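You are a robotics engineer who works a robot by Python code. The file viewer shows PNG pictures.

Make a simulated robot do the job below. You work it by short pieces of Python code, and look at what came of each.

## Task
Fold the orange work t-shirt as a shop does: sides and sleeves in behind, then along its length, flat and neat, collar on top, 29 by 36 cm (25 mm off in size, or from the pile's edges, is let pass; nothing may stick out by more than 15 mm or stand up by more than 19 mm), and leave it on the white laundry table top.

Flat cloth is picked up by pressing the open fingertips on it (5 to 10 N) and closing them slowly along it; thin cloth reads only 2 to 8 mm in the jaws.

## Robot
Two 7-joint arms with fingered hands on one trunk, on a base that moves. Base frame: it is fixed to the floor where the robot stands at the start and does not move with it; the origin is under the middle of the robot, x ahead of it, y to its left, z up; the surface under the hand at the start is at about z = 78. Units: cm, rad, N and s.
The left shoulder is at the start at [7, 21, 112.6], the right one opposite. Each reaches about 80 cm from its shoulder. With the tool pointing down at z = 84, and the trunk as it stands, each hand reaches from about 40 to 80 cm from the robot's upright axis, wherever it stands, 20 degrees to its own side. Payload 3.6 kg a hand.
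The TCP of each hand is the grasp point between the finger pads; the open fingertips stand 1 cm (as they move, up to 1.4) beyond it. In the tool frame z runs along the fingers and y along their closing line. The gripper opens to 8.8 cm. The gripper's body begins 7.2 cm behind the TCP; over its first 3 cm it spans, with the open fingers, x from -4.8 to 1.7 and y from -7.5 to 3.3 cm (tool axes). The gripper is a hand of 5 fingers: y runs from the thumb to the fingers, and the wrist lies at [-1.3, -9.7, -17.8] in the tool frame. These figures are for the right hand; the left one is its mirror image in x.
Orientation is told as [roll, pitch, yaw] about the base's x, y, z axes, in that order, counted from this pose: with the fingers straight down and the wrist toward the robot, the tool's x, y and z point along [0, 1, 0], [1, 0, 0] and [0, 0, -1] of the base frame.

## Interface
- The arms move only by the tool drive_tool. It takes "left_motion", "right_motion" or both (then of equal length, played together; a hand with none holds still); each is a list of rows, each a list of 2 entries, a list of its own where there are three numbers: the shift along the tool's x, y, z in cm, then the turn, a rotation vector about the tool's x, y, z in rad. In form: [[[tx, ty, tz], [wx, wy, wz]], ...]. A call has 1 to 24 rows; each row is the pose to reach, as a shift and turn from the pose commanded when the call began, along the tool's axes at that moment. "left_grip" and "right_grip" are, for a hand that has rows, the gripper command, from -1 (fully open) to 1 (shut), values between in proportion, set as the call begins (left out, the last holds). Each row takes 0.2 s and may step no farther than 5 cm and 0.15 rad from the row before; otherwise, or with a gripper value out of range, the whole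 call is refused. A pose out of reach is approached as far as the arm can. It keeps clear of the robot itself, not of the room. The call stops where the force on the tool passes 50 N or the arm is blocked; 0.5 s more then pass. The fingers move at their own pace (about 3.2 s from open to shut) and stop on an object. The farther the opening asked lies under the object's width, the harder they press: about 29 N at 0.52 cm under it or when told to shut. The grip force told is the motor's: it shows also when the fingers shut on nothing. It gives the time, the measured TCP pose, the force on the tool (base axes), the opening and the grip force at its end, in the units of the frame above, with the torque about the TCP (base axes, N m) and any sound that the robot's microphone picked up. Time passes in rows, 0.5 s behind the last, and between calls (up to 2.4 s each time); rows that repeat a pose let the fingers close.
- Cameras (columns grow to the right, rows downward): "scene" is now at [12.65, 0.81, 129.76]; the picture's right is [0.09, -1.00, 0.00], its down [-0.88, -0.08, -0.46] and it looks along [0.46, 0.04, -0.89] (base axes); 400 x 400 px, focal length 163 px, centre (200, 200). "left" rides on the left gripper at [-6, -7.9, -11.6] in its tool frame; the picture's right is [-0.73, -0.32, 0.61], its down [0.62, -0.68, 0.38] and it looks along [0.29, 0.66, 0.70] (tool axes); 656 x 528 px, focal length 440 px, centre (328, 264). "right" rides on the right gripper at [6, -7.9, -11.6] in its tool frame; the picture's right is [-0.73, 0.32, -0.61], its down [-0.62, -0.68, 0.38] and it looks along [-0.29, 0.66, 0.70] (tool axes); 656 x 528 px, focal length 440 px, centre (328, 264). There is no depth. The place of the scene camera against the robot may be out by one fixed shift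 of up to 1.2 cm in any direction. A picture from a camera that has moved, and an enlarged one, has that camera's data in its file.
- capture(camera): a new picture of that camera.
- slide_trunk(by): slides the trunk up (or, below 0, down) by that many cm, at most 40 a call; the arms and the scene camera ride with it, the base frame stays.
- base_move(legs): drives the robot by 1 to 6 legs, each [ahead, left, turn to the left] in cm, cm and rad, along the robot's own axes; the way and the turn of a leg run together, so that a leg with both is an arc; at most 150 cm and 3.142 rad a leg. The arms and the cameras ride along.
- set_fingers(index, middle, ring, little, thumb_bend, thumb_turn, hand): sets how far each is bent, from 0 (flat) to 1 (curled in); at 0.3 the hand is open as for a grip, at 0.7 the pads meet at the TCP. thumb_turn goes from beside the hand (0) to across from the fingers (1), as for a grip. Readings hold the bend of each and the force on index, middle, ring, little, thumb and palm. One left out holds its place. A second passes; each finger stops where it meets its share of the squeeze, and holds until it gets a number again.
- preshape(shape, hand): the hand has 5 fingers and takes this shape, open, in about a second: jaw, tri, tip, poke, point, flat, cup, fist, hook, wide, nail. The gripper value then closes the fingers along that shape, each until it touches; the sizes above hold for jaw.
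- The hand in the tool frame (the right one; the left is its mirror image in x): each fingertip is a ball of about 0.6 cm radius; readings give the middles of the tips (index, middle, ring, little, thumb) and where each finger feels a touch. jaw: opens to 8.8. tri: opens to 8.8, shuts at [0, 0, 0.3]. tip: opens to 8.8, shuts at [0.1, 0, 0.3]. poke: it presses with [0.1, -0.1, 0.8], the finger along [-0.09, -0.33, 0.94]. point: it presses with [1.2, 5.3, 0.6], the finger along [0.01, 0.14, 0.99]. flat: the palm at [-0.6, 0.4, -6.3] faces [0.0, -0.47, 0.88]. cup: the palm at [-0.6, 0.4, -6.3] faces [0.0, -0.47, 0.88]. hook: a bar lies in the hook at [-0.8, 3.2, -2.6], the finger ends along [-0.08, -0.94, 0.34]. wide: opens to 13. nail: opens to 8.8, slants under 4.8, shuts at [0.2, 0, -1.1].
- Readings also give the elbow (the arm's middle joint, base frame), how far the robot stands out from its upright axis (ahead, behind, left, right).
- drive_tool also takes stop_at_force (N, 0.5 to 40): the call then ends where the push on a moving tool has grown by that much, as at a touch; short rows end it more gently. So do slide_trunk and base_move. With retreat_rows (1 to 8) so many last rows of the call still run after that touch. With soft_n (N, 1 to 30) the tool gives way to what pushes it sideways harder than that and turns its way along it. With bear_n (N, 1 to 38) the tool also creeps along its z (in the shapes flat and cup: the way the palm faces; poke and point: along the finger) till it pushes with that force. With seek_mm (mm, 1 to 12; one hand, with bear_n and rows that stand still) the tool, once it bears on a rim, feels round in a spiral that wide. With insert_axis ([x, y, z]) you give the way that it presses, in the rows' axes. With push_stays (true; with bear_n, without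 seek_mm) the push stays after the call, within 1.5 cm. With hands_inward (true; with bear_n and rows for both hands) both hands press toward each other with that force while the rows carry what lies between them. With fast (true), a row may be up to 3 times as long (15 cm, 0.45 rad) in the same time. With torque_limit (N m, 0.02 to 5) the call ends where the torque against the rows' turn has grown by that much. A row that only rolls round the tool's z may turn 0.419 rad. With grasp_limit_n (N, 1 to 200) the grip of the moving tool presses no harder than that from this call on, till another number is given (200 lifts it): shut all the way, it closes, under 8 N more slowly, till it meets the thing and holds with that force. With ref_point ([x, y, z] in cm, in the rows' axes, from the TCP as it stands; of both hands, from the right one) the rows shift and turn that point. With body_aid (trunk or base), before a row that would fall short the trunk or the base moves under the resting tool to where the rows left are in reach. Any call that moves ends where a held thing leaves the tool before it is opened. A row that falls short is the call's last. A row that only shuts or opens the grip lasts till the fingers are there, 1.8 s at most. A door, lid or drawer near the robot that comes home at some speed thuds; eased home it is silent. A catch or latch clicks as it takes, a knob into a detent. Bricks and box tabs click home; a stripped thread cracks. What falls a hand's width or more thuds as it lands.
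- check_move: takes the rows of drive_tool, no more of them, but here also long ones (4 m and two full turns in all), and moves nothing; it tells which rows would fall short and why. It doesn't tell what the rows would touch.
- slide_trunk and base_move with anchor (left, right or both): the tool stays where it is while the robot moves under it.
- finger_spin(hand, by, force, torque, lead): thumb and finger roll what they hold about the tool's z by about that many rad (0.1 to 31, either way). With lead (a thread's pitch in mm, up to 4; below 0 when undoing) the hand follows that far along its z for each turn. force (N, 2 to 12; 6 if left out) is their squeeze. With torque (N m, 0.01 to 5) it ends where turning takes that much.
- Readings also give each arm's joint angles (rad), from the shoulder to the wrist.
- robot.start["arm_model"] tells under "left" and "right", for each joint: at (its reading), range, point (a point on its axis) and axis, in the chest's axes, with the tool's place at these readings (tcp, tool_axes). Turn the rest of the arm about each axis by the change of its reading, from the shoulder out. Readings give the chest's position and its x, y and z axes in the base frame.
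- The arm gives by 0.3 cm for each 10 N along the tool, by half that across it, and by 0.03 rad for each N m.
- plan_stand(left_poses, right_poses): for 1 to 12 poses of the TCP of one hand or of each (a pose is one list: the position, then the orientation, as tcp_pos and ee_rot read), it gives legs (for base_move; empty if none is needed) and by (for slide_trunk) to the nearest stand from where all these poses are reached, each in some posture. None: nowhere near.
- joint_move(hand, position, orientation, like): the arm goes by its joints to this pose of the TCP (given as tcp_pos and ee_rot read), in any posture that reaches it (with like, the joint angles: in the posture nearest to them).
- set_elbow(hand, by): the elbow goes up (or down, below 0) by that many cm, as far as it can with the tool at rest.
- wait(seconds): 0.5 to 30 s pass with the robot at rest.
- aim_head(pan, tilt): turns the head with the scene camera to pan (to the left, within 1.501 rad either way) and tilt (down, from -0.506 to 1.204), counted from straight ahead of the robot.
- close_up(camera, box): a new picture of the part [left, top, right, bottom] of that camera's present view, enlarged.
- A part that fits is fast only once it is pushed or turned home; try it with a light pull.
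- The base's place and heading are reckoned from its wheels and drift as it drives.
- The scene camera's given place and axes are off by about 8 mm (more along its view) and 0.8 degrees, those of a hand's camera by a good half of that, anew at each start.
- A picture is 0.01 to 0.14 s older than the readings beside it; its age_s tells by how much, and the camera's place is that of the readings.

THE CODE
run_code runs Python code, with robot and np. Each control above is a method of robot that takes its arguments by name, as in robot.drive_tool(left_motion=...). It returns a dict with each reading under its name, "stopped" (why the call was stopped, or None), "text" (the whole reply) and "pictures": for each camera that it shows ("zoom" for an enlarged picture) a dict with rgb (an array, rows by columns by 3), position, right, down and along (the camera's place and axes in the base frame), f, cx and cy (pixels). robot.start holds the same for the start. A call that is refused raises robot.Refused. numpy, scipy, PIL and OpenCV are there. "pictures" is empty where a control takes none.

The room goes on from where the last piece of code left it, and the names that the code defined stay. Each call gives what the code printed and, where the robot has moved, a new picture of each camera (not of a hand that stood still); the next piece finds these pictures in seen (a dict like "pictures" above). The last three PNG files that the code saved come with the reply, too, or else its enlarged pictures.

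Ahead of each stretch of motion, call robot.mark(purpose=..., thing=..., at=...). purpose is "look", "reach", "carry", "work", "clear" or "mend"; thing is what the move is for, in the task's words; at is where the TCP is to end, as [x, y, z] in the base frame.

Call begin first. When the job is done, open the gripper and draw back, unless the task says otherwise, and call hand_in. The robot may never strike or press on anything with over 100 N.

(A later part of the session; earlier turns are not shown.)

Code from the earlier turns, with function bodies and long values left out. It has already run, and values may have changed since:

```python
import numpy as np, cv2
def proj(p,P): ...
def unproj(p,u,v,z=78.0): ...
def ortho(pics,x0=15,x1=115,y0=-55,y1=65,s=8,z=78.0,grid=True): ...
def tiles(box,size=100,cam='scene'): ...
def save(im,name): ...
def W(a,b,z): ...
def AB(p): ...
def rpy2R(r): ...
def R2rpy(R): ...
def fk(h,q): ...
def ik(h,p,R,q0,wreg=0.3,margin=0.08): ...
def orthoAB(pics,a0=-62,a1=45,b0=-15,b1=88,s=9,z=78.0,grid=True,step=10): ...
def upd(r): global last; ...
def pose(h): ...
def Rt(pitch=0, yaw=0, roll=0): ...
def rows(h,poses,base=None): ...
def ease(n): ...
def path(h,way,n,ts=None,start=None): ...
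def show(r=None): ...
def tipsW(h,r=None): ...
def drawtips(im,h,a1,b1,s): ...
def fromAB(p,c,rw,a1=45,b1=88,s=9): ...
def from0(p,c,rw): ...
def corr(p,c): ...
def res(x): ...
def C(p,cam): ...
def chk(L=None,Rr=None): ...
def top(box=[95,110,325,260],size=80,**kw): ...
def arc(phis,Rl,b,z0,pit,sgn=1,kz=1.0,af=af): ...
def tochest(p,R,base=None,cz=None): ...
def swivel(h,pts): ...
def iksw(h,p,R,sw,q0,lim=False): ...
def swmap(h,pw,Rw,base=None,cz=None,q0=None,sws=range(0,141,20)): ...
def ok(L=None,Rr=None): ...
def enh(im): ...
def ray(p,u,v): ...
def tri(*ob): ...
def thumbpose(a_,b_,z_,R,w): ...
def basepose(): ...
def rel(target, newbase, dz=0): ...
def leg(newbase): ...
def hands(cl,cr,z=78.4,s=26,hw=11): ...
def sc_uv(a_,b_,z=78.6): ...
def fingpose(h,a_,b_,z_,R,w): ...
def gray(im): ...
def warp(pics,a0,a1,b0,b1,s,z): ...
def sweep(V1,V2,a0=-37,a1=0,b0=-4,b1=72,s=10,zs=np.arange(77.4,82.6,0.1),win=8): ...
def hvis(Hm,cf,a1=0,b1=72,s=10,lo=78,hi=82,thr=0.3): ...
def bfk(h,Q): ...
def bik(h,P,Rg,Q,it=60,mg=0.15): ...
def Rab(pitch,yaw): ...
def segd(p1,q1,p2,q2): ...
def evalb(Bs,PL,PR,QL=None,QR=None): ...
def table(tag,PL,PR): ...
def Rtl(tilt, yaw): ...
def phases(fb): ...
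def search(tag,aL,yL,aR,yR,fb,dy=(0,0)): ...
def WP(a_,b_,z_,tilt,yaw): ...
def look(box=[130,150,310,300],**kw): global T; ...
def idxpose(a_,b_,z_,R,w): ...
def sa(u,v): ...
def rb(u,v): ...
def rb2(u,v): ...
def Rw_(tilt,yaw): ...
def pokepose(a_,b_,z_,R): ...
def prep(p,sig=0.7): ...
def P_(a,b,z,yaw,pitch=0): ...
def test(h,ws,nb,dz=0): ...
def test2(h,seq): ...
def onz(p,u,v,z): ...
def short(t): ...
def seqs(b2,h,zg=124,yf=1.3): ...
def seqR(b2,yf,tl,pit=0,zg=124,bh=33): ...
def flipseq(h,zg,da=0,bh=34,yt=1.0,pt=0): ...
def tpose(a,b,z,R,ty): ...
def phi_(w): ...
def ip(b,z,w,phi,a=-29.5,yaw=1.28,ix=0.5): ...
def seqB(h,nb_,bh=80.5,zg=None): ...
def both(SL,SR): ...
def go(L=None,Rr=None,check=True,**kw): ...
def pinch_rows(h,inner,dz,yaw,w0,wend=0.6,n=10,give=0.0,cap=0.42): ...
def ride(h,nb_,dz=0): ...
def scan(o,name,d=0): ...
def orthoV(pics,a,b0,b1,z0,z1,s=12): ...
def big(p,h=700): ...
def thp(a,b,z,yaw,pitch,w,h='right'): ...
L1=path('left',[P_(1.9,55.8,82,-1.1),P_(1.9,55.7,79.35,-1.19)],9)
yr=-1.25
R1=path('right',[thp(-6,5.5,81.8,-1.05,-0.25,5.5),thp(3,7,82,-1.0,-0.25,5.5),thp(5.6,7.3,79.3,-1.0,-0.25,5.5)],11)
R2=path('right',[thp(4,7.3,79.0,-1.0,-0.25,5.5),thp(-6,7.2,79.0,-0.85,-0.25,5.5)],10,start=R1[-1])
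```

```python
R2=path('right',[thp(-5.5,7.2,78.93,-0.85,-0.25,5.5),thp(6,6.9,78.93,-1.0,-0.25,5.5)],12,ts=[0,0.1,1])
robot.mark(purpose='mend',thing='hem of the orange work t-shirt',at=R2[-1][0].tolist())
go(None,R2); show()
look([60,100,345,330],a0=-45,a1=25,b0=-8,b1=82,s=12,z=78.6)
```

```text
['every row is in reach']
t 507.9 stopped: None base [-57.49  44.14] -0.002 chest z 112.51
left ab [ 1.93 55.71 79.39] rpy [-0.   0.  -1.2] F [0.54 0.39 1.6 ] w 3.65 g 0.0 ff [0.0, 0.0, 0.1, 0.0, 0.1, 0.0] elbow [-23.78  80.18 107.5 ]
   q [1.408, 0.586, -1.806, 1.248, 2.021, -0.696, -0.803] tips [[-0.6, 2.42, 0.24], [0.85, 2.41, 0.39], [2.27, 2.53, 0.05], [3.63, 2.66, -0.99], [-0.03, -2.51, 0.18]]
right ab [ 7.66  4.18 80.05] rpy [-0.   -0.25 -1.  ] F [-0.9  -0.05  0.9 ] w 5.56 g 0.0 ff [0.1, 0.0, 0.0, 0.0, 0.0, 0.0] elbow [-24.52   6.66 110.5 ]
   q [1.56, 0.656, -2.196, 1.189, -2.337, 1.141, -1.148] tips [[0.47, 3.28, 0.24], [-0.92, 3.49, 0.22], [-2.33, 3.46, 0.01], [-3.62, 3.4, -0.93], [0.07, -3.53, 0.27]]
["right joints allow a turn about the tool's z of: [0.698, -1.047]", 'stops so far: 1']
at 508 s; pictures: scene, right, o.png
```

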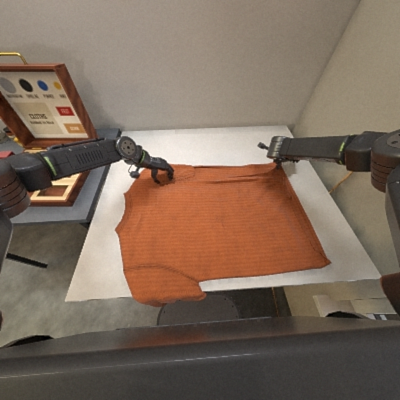

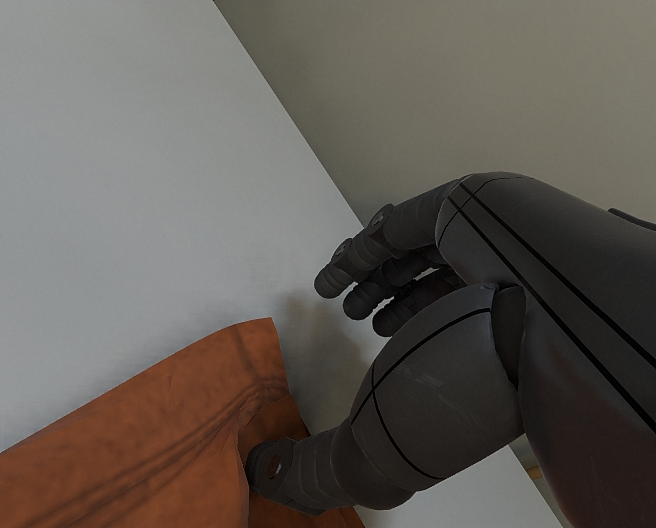

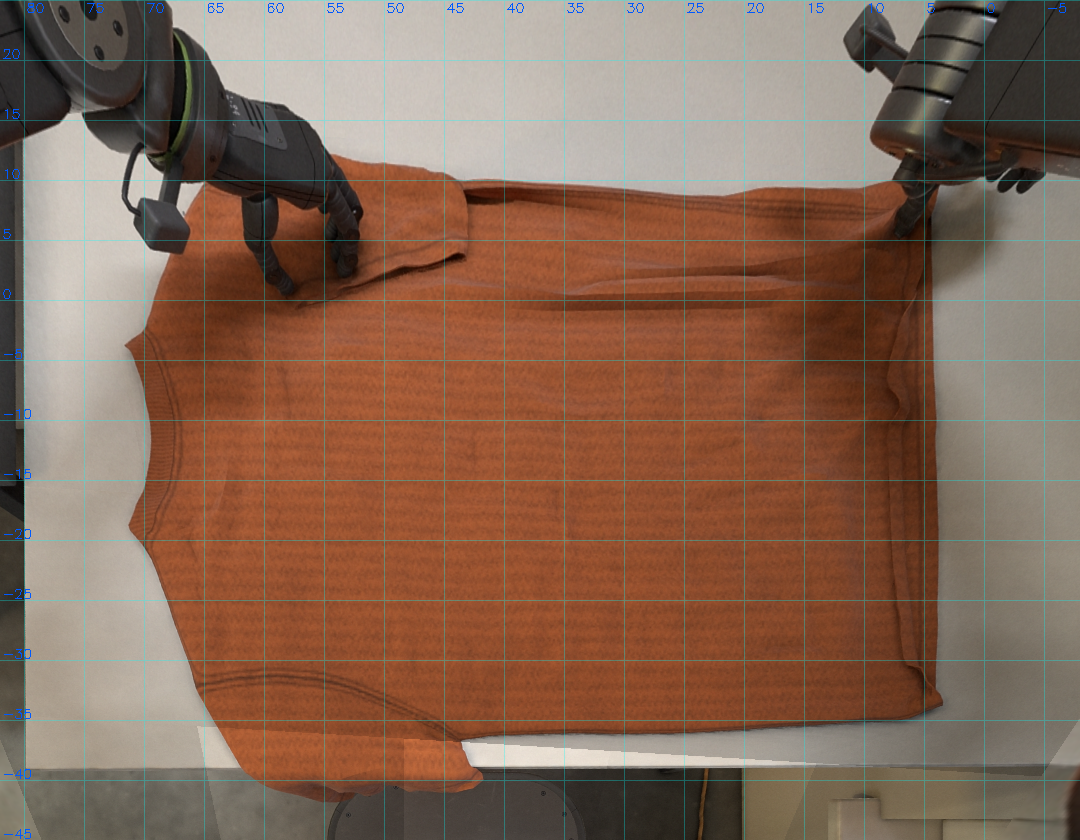

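```python
z1=robot.close_up(camera='scene',box=[265,170,315,220])['pictures']['zoom']
z2=robot.close_up(camera='scene',box=[285,215,340,270])['pictures']['zoom']
save(np.hstack([big(z1,800),big(z2,800)]),'a.png')
look([250,150,345,290],a0=-38,a1=8,b0=-2,b1=18,s=24,z=78.5,step=2)
```

```text
at 508 s; pictures: a.png, o.png
```

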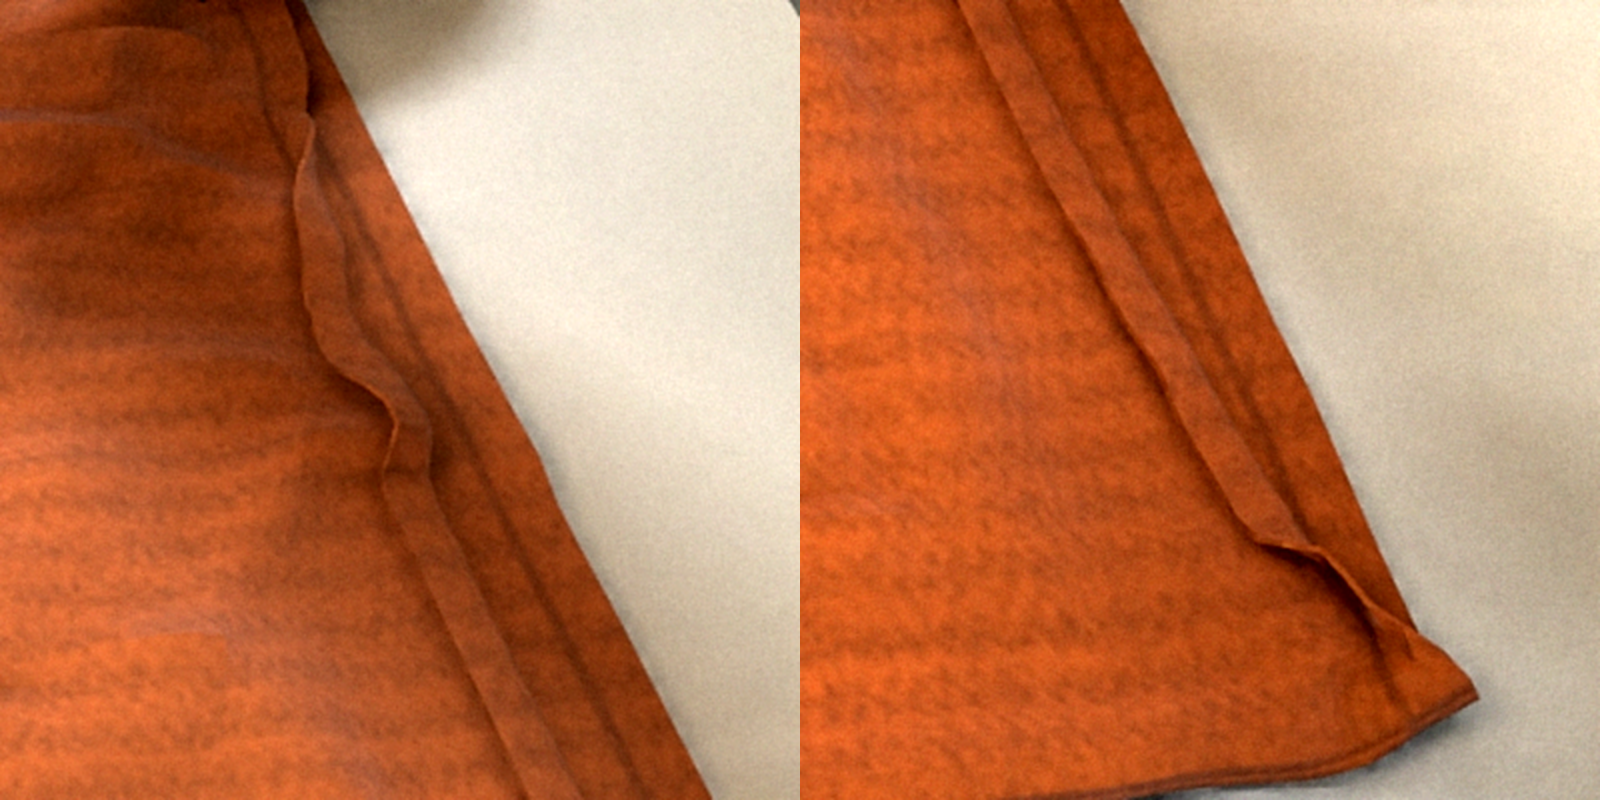

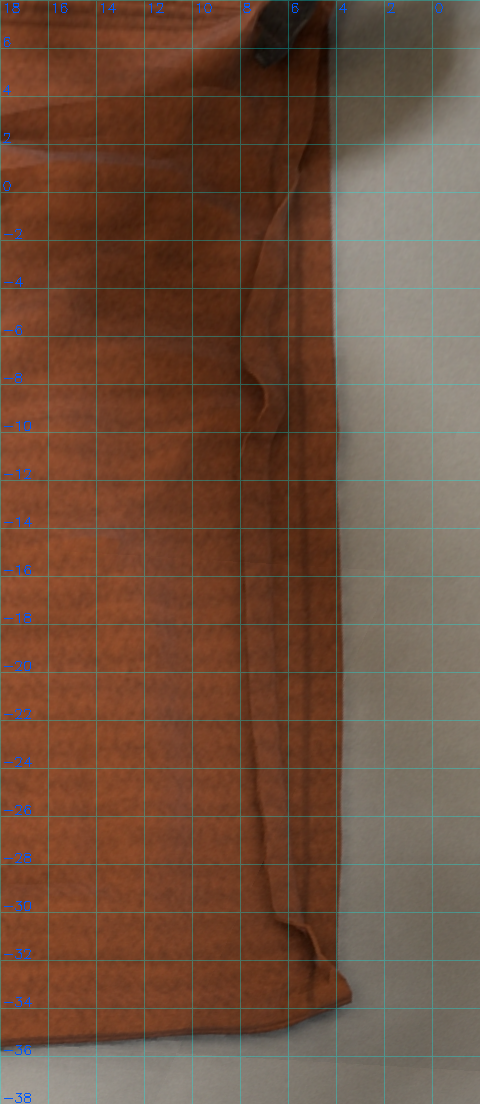

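```python
yr=-0.95
R1=path('right',[thp(5.5,7.3,81.5,-1.0,-0.25,5.5),thp(-6,10.5,81.8,yr,-0.25,5.5),thp(-8.7,10.3,79.4,yr,-0.25,5.5)],11)
R2=path('right',[thp(-8.7,9,79.12,yr,-0.25,5.5),thp(-8.7,3.2,79.12,yr,-0.25,5.5),thp(-9.5,2.5,82,yr,-0.25,5.5)],11,start=R1[-1],ts=[0,0.15,0.75,1])
robot.mark(purpose='work',thing='hem of the orange work t-shirt',at=R2[-1][0].tolist())
go(None,R1+R2); show()
look([230,130,345,290],a0=-38,a1=14,b0=-2,b1=24,s=20,z=78.5,step=2)
```

```text
['every row is in reach']
t 512.9 stopped: None base [-57.49  44.14] -0.002 chest z 112.28
left ab [ 1.9  55.67 79.41] rpy [-0.   0.  -1.2] F [-0.05  0.3   1.8 ] w 3.61 g 0.0 ff [0.0, 0.0, 0.1, 0.0, 0.0, 0.0] elbow [-23.78  80.18 107.3 ]
   q [1.412, 0.586, -1.805, 1.248, 2.023, -0.702, -0.803] tips [[-0.48, 2.38, 0.34], [1.07, 2.43, 0.42], [2.27, 2.53, 0.05], [3.63, 2.66, -0.99], [-0.03, -2.51, 0.18]]
right ab [-7.65 -0.21 83.09] rpy [ 0.   -0.25 -0.96] F [-0.21  0.67  0.1 ] w 5.69 g 0.0 ff [0.1, 0.1, 0.0, 0.0, 0.0, 0.0] elbow [-36.81  -4.2  113.7 ]
   q [1.829, 1.189, -2.372, 1.943, -2.618, 1.332, -1.045] tips [[0.47, 3.28, 0.24], [-0.92, 3.49, 0.22], [-2.33, 3.46, 0.01], [-3.62, 3.4, -0.93], [-0.06, -3.36, 0.28]]
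["right joints allow a turn about the tool's z of: [0.349, -1.047]", 'stops so far: 1']
at 513 s; pictures: scene, right, o.png
```

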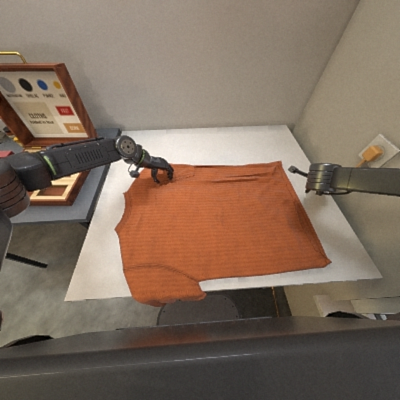

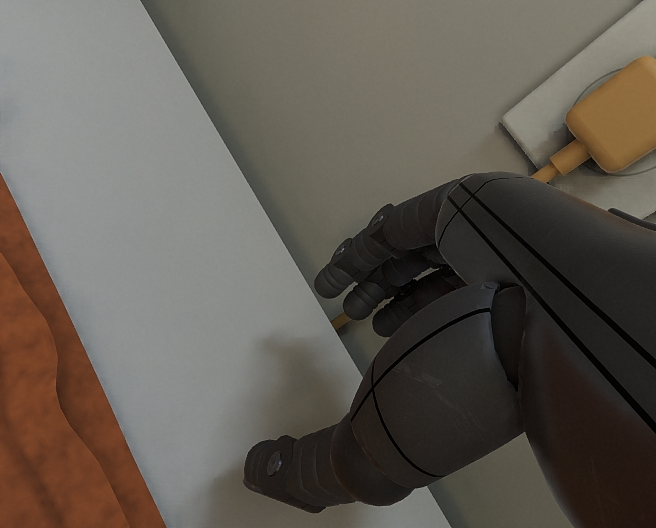

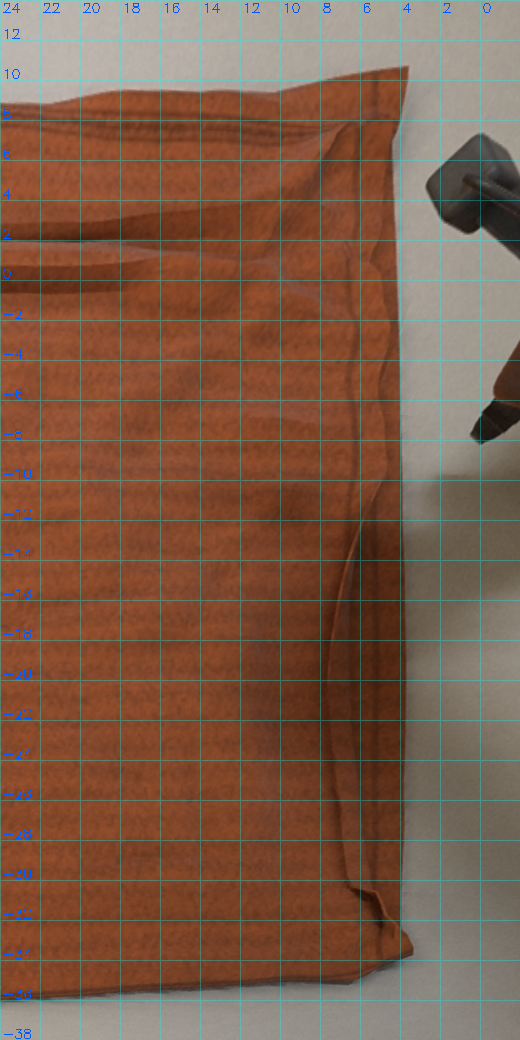

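```python
pr_=C(robot.capture(camera='right')['pictures']['right'],'right'); ps_=C(robot.capture(camera='scene')['pictures']['scene'],'scene')
print('plug',tri((pr_,610,112),(ps_,370,154)))
def stroke(a,yr,b0=10.3,b1=3.4,z=79.1,n=9,pit=-0.25,back=1.0):
    c=AB(tipsW('right')[4])
    R1=path('right',[thp((c[0]+a)/2,(c[1]+b0)/2+1.5,81.8,yr,pit,5.5),thp(a,b0,79.5,yr,pit,5.5)],n)
    R2=path('right',[thp(a,b0-1.3,z,yr,pit,5.5),thp(a,b1,z,yr,pit,5.5),thp(a-back,b1-0.3,81.6,yr,pit,5.5)],10,start=R1[-1],ts=[0,0.15,0.75,1])
    return R1+R2
R_=stroke(-16.5,-0.7)
robot.mark(purpose='work',thing='hem of the orange work t-shirt',at=R_[-1][0].tolist())
go(None,R_); show()
look([230,130,345,290],a0=-38,a1=14,b0=-2,b1=24,s=20,z=78.5,step=2)
```

```text
plug (array([ -4.75, -13.35,  94.61]), [0.26, 0.26])
['right hand would fall short: row 11, 12, 13, 14, 15, 16, 17, 18, 19 (row 11: joint 3, 5, 6 at its end (1 is at the shoulder); short by 0.9 cm and 0.017 rad; another posture of the arm reaches the last pose; with body_aid the robot looks for a place from which the rows are in reach)']
Traceback (most recent call last):
  File "code224", line 10, in <module>
    go(None,R_); show()
    ~~^^^^^^^^^
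  File "code165", line 2, in go
    if check and not ok(L,Rr): raise RuntimeError('check failed; nothing moved')
                               ^^^^^^^^^^^^^^^^^^^^^^^^^^^^^^^^^^^^^^^^^^^^^^^^^
RuntimeError: check failed; nothing moved
at 513 s; pictures: scene
```

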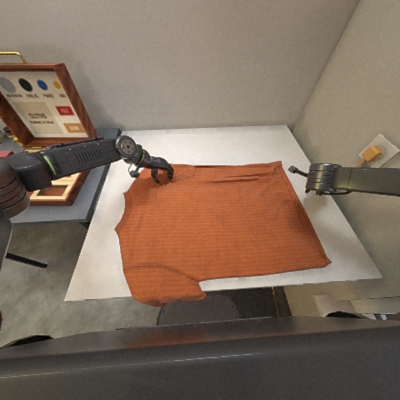

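```python
nb=basepose()
for yr in (-0.6,-0.3,0,0.3):
    for pit in (-0.1,-0.18):
        seq=[]
        for a_ in (-16.5,-23,-28.5): seq+=[(thp(a_,10.3,79.1,yr,pit,5.5),nb,0),(thp(a_,3.4,79.1,yr,pit,5.5),nb,0)]
        print(yr,pit,short(test2('right',seq)))
```

```text
-0.6 -0.1  row 3, 4, 5, 6 (row 3: joint 3, 5 at its end (1 is at the shoulder); short by 1.3 cm and 0.
-0.6 -0.18  row 3, 4, 5, 6 (row 3: joint 3, 5 at its end (1 is at the shoulder); short by 9.5 cm and 0.
-0.3 -0.1  row 3, 5 (row 3: joint 3, 5 at its end (1 is at the shoulder); short by 3.3 cm and 0.
-0.3 -0.18  row 1, 2, 3, 4, 5, 6 (row 1: joint 5 at its end (1 is at the shoulder); short by 3.6 cm and 0.
0 -0.1 OK
0 -0.18  row 1 (row 1: joint 5 at its end (1 is at the shoulder); short by 6.1 cm and 0.
0.3 -0.1 OK
0.3 -0.18  row 1 (row 1: joint 5 at its end (1 is at the shoulder); short by 8.3 cm and 0.
at 513 s; pictures: scene
```

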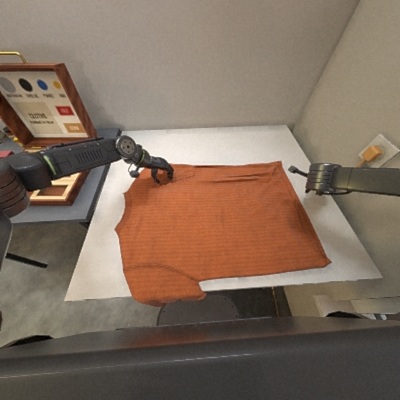

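```python
def stroke(a,yr,b0=10.3,b1=3.4,z=79.1,n=9,pit=-0.1,back=1.0,ym=None):
    c=AB(tipsW('right')[4])
    R1=path('right',[thp((c[0]+a)/2,(c[1]+b0)/2+1.0,81.8,yr if ym is None else ym,pit,5.5),thp(a,b0,79.5,yr,pit,5.5)],n,ts=[0,0.55,1])
    R2=path('right',[thp(a,b0-1.3,z,yr,pit,5.5),thp(a,b1,z,yr,pit,5.5),thp(a-back,b1-0.3,81.6,yr,pit,5.5)],10,start=R1[-1],ts=[0,0.15,0.75,1])
    return R1+R2
R_=stroke(-16.5,0.0,n=10,ym=-0.42)
robot.mark(purpose='work',thing='hem of the orange work t-shirt',at=R_[-1][0].tolist())
go(None,R_); show()
look([230,130,345,290],a0=-38,a1=14,b0=-2,b1=24,s=20,z=78.5,step=2)
```

```text
['every row is in reach']
t 517.5 stopped: None base [-57.49  44.14] -0.002 chest z 112.45
left ab [ 1.89 55.66 79.4 ] rpy [-0.   0.  -1.2] F [-0.21  0.67  2.  ] w 3.6 g 0.2 ff [0.1, 0.0, 0.1, 0.1, 0.0, 0.0] elbow [-23.77  80.08 107.3 ]
   q [1.405, 0.583, -1.803, 1.241, 2.025, -0.702, -0.808] tips [[-0.48, 2.38, 0.34], [0.81, 2.39, 0.3], [2.27, 2.53, 0.05], [3.63, 2.66, -0.99], [-0.03, -2.51, 0.18]]
right ab [-14.05   3.1   82.24] rpy [-0.  -0.1  0. ] F [-0.94  0.15  0.6 ] w 5.69 g 0.1 ff [0.1, 0.0, 0.0, 0.1, 0.1, 0.1] elbow [-50.68  -7.32 111.  ]
   q [1.614, 1.67, -2.077, 2.08, -2.419, 0.567, -2.267] tips [[0.47, 3.28, 0.24], [-0.92, 3.49, 0.22], [-2.33, 3.46, 0.01], [-3.62, 3.4, -0.93], [-0.06, -3.36, 0.28]]
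["right joints allow a turn about the tool's z of: [1.047, -0.175]", 'stops so far: 1']
at 518 s; pictures: scene, right, o.png
```

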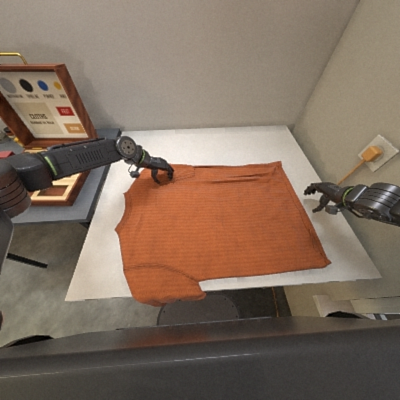

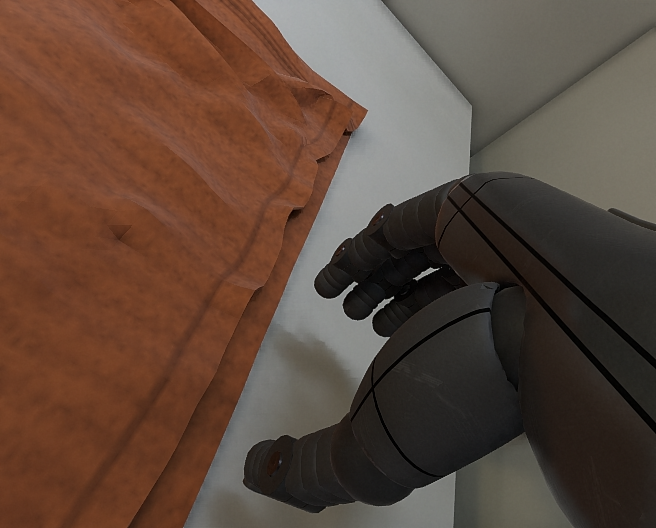

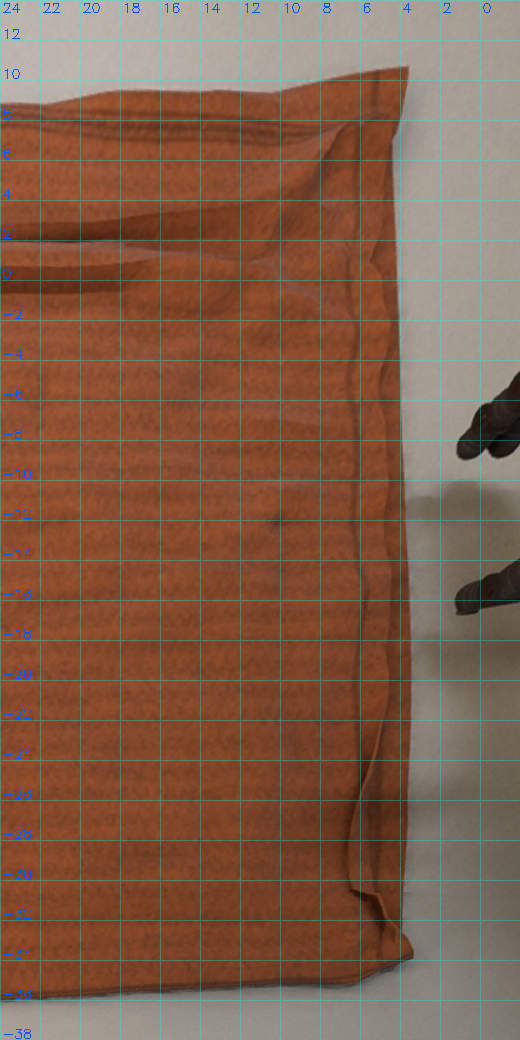

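```python
R_=stroke(-29.3,0.1,b0=9.3,b1=3.0,n=8,back=-1.0)
robot.mark(purpose='work',thing='hem of the orange work t-shirt',at=R_[-1][0].tolist())
go(None,R_); show()
look([230,130,345,290],a0=-38,a1=14,b0=-2,b1=24,s=20,z=78.5,step=2)
```

```text
['every row is in reach']
t 521.6 stopped: None base [-57.49  44.14] -0.002 chest z 112.54
left ab [ 1.89 55.65 79.38] rpy [-0.   0.  -1.2] F [0.1  0.02 1.1 ] w 2.67 g 0.5 ff [0.1, 0.0, 0.0, 0.0, 0.1, 0.1] elbow [-23.75  79.98 107.4 ]
   q [1.403, 0.581, -1.803, 1.237, 2.025, -0.702, -0.81] tips [[-0.46, 1.88, 0.33], [0.86, 1.9, 0.35], [2.33, 1.52, -0.05], [3.62, 1.6, -0.98], [0.04, -1.76, 0.22]]
right ab [-24.98   3.    82.17] rpy [ 0.  -0.1  0.1] F [-1.27  0.3   0.4 ] w 5.69 g 0.1 ff [0.0, 0.0, 0.0, 0.0, 0.1, 0.0] elbow [-60.07  -5.74 114.9 ]
   q [1.244, 1.995, -1.892, 2.295, -2.482, 0.347, -2.391] tips [[0.47, 3.28, 0.24], [-0.92, 3.49, 0.22], [-2.33, 3.46, 0.01], [-3.62, 3.4, -0.93], [-0.06, -3.36, 0.28]]
["right joints allow a turn about the tool's z of: [1.047, -0.175]", 'stops so far: 1']
at 522 s; pictures: scene, right, left, o.png
```

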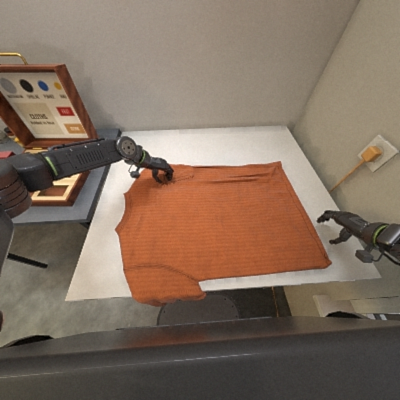

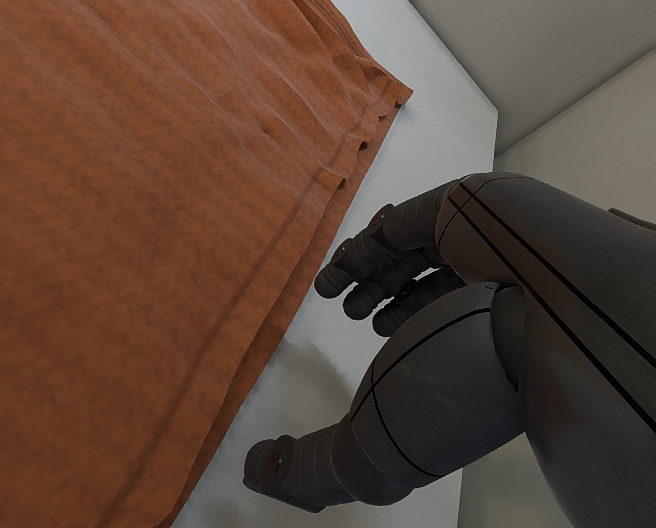

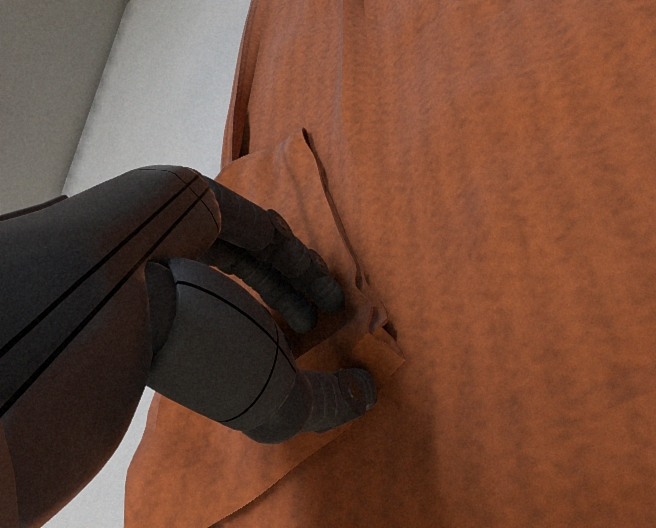

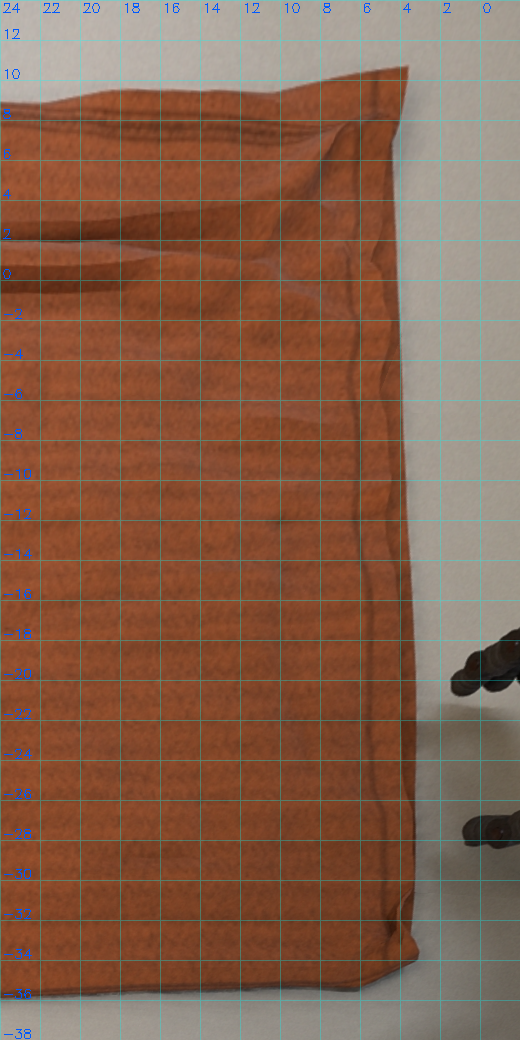

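```python
R_=path('right',[P_(-10,5,87,-0.1,-0.05),P_(4,5.8,85.5,-0.22,0),P_(8.2,5.8,82,-0.25,0)],14)
robot.mark(purpose='reach',thing='far hem corner of the orange work t-shirt',at=R_[-1][0].tolist())
go(None,R_,right_grip=1-3.2/4.4); show()
hands((2,56),(8,6),z=78.6,s=40,hw=7)
zr=robot.close_up(camera='right',box=[130,280,370,500])['pictures']['zoom']; save(big(zr,800),'a.png')
```

```text
['every row is in reach']
t 524.9 stopped: None base [-57.49  44.14] -0.002 chest z 112.37
left ab [ 1.91 55.69 79.38] rpy [-0.   0.  -1.2] F [-0.16 -0.23  0.7 ] w 2.67 g 0.9 ff [0.0, 0.0, 0.1, 0.1, 0.0, 0.1] elbow [-23.78  80.18 107.4 ]
   q [1.41, 0.586, -1.805, 1.25, 2.021, -0.7, -0.801] tips [[-0.46, 1.88, 0.33], [0.86, 1.9, 0.35], [2.33, 1.52, -0.05], [3.62, 1.6, -0.98], [0.04, -1.76, 0.22]]
right ab [ 8.23  5.85 82.11] rpy [ 0.01  0.   -0.25] F [-0.72  0.08  0.7 ] w 3.2 g 0.0 ff [0.1, 0.0, 0.1, 0.0, 0.0, 0.0] elbow [-29.41   1.29 107.7 ]
   q [1.358, 0.901, -1.632, 1.197, -2.07, 0.794, -2.344] tips [[0.59, 2.19, 0.29], [-1.03, 2.18, 0.3], [-2.24, 2.3, -0.01], [-3.57, 2.4, -0.96], [-0.04, -2.14, 0.34]]
["right joints allow a turn about the tool's z of: [1.396, -0.349]", 'stops so far: 1']
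at 525 s; pictures: scene, right, h.png, a.png
```

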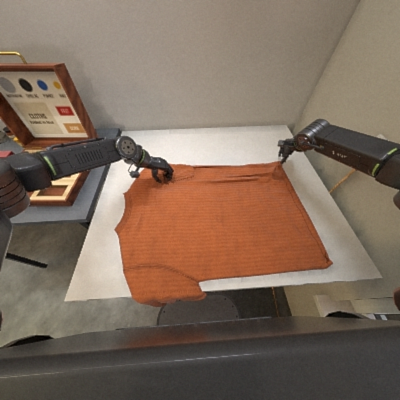

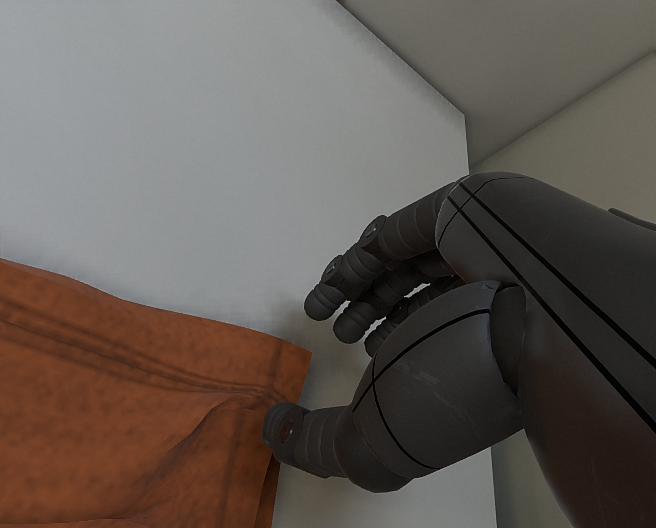

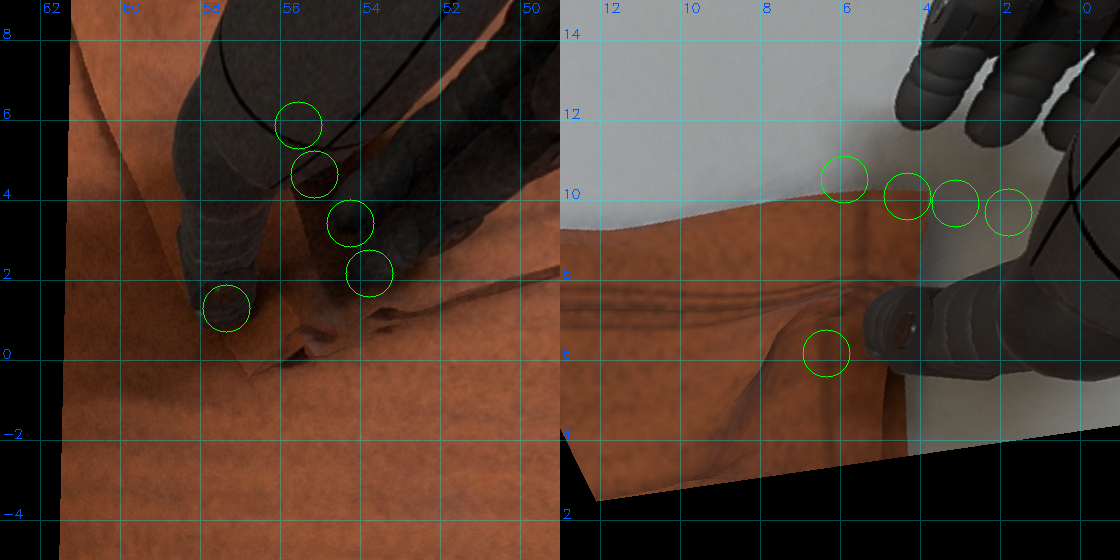

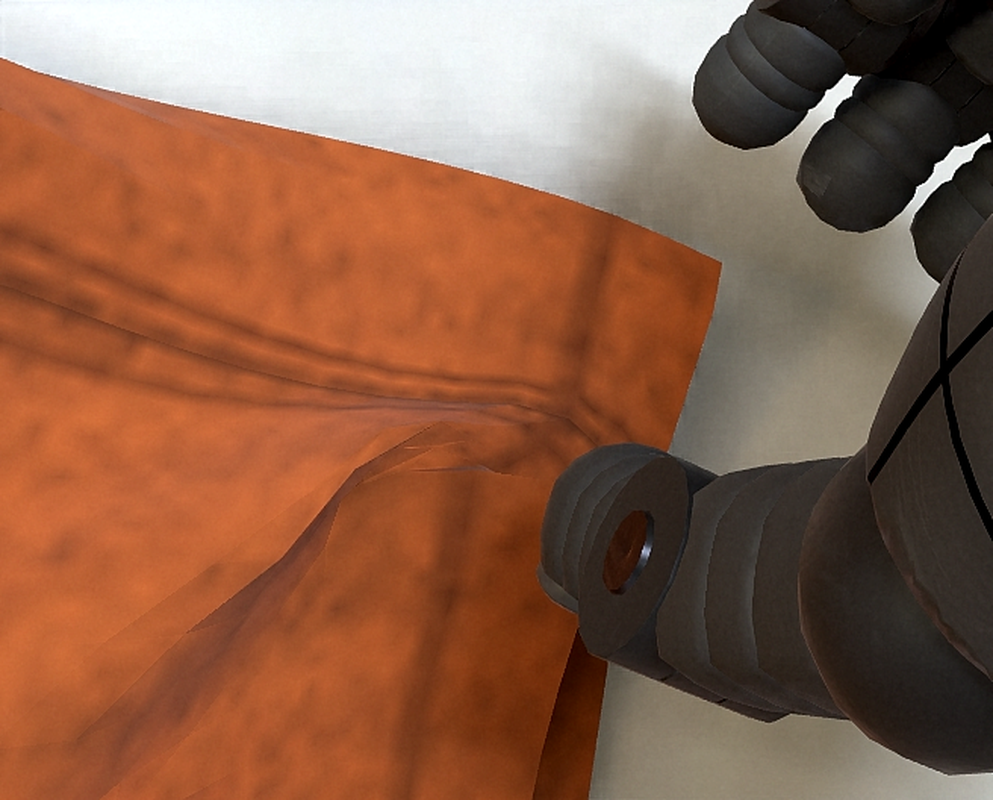

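```python
pl=pose('left')
R_=path('right',[P_(7.7,5.9,79.35,-0.2,0)],5)
robot.mark(purpose='reach',thing='far hem corner and far cuff of the orange work t-shirt',at=R_[-1][0].tolist())
go(None,R_); show()
pl,pr=pose('left'),pose('right')
go([pl]*3,[pr]*3,bear_n=3); show()
pl,pr=pose('left'),pose('right')
go([pl]*9,[pr]*9,bear_n=3,left_grip=1,right_grip=1,grasp_limit_n=11); show()
hands((2,56),(8,6),z=78.6,s=40,hw=7)
```

```text
['every row is in reach']
t 526.6 stopped: None base [-57.49  44.14] -0.002 chest z 112.37
left ab [ 1.91 55.68 79.37] rpy [-0.   0.  -1.2] F [ 0.05 -0.3   0.9 ] w 2.67 g 1.1 ff [0.0, 0.0, 0.0, 0.0, 0.0, 0.0] elbow [-23.78  80.18 107.4 ]
   q [1.41, 0.586, -1.805, 1.25, 2.021, -0.7, -0.801] tips [[-0.46, 1.88, 0.33], [0.86, 1.9, 0.35], [2.33, 1.52, -0.05], [3.62, 1.6, -0.98], [0.04, -1.76, 0.22]]
right ab [ 7.75  5.92 79.33] rpy [-0.  -0.  -0.2] F [-0.97  0.35  1.2 ] w 3.2 g 0.1 ff [0.0, 0.0, 0.1, 0.0, 0.1, 0.1] elbow [-29.62   1.35 106.6 ]
   q [1.307, 0.895, -1.642, 1.176, -2.079, 0.717, -2.377] tips [[0.59, 2.19, 0.29], [-1.03, 2.18, 0.3], [-2.24, 2.3, -0.01], [-3.57, 2.4, -0.96], [-0.04, -2.14, 0.34]]
["right joints allow a turn about the tool's z of: [1.396, -0.175]", 'stops so far: 1']
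['every row is in reach']
t 527.8 stopped: None base [-57.49  44.14] -0.002 chest z 112.37
left ab [ 1.93 55.66 79.35] rpy [-0.   0.  -1.2] F [-0.38 -0.77  2.8 ] w 2.48 g 0.3 ff [0.1, 0.1, 0.0, 0.0, 0.0, 0.1] elbow [-23.78  80.18 107.3 ]
   q [1.407, 0.585, -1.803, 1.246, 2.021, -0.7, -0.805] tips [[-0.44, 1.77, 0.31], [0.91, 1.85, 0.29], [2.34, 1.39, 0.01], [3.57, 1.53, -0.99], [0.04, -1.76, 0.22]]
right ab [ 7.76  5.86 79.25] rpy [-0.  -0.  -0.2] F [-1.3   0.49  1.5 ] w 3.21 g 0.0 ff [0.0, 0.0, 0.0, 0.0, 0.1, 0.1] elbow [-29.52   1.37 106.5 ]
   q [1.306, 0.892, -1.642, 1.171, -2.077, 0.714, -2.379] tips [[0.59, 2.19, 0.29], [-1.03, 2.18, 0.3], [-2.24, 2.3, -0.01], [-3.57, 2.4, -0.96], [-0.04, -2.14, 0.34]]
["left joints allow a turn about the tool's z of: [0.698, -0.175]", "right joints allow a turn about the tool's z of: [1.396, -0.175]", 'stops so far: 1']
['every row is in reach']
t 531.5 stopped: None base [-57.49  44.14] -0.002 chest z 112.37
left ab [ 1.92 55.7  79.3 ] rpy [-0.   0.  -1.2] F [ 0.38 -1.05  3.2 ] w 0.85 g 11.2 ff [0.0, 0.1, 0.1, 0.1, 0.0, 0.0] elbow [-23.78  80.18 107.3 ]
   q [1.405, 0.585, -1.801, 1.244, 2.019, -0.7, -0.805] tips [[-0.5, 1.05, 0.23], [0.91, 0.99, 0.26], [2.37, 0.6, 0.13], [3.61, 0.69, -0.98], [-0.09, -0.4, 0.09]]
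right ab [ 7.75  5.92 79.29] rpy [-0.  -0.  -0.2] F [-1.46  0.26  2.4 ] w 0.0 g 11.4 ff [0.1, 0.1, 0.1, 0.0, 0.0, 0.0] elbow [-29.54   1.47 106.5 ]
   q [1.306, 0.892, -1.641, 1.173, -2.077, 0.716, -2.379] tips [[0.24, 0.32, 0.23], [-0.9, 0.45, 0.41], [-2.27, -0.14, 0.03], [-3.64, -0.03, -1.0], [-0.19, -0.8, 0.29]]
["left joints allow a turn about the tool's z of: [0.698, -0.175]", "right joints allow a turn about the tool's z of: [1.396, -0.175]", 'stops so far: 1']
at 532 s; pictures: scene, right, left, h.png
```

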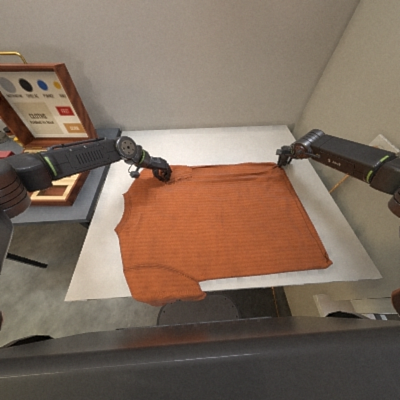

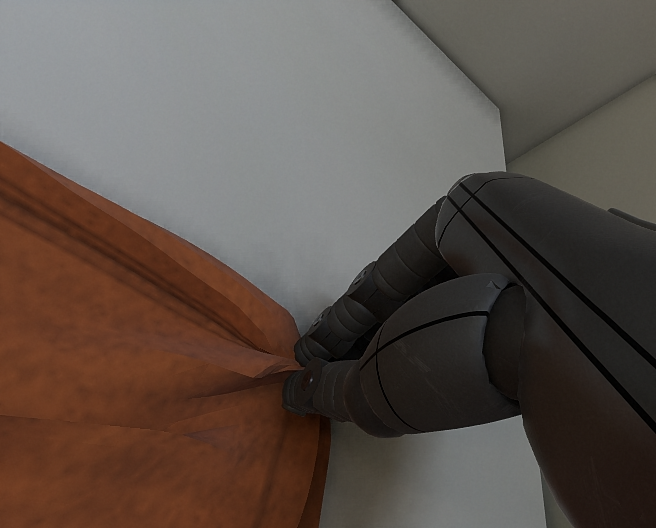

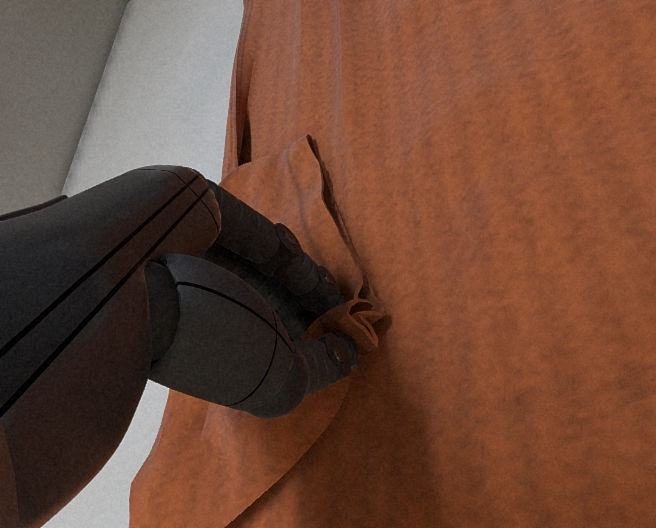

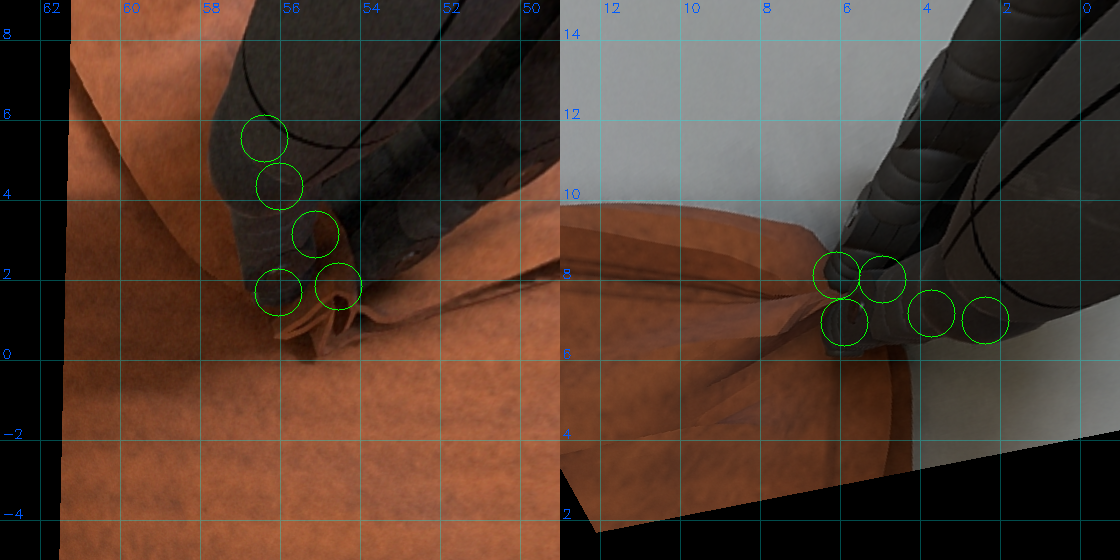

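```python
L=path('left',[P_(3,55.7,85,-1.15)],6)
R_=path('right',[P_(10.5,5.6,83,-0.25)],6)
robot.mark(purpose='work',thing='far side and sleeve of the orange work t-shirt',at=R_[-1][0].tolist())
go(L,R_); show()
look([60,100,345,330],a0=-45,a1=25,b0=-8,b1=82,s=12,z=78.6)
zs=robot.close_up(camera='scene',box=[130,140,210,200])['pictures']['zoom']; zs2=robot.close_up(camera='scene',box=[240,135,310,195])['pictures']['zoom']
save(np.hstack([big(zs),big(zs2)]),'a.png')
```

```text
['every row is in reach']
t 533.8 stopped: None base [-57.49  44.14] -0.002 chest z 112.67
left ab [ 2.95 55.7  84.88] rpy [ 0.    0.   -1.15] F [ 0.18  0.13 -0.6 ] w 0.77 g 11.3 ff [0.1, 0.0, 0.1, 0.0, 0.0, 0.1] elbow [-23.78  80.79 110.6 ]
   q [1.518, 0.607, -1.81, 1.302, 1.998, -0.744, -0.675] tips [[-0.51, 0.88, 0.21], [0.91, 0.99, 0.26], [2.24, 0.56, 0.09], [3.58, 0.61, -1.03], [-0.09, -0.4, 0.09]]
right ab [10.46  5.59 82.96] rpy [-0.   -0.   -0.25] F [-1.73  0.63  0.5 ] w 0.0 g 11.1 ff [0.1, 0.0, 0.1, 0.1, 0.0, 0.1] elbow [-27.84   2.87 107.9 ]
   q [1.367, 0.826, -1.614, 1.056, -2.009, 0.784, -2.442] tips [[0.24, 0.32, 0.23], [-0.9, 0.45, 0.41], [-2.27, -0.14, 0.03], [-3.64, -0.03, -1.0], [-0.19, -0.8, 0.29]]
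["left joints allow a turn about the tool's z of: [0.698, -0.349]", "right joints allow a turn about the tool's z of: [1.222, -0.175]", 'stops so far: 1']
at 534 s; pictures: scene, right, left, o.png, a.png
```

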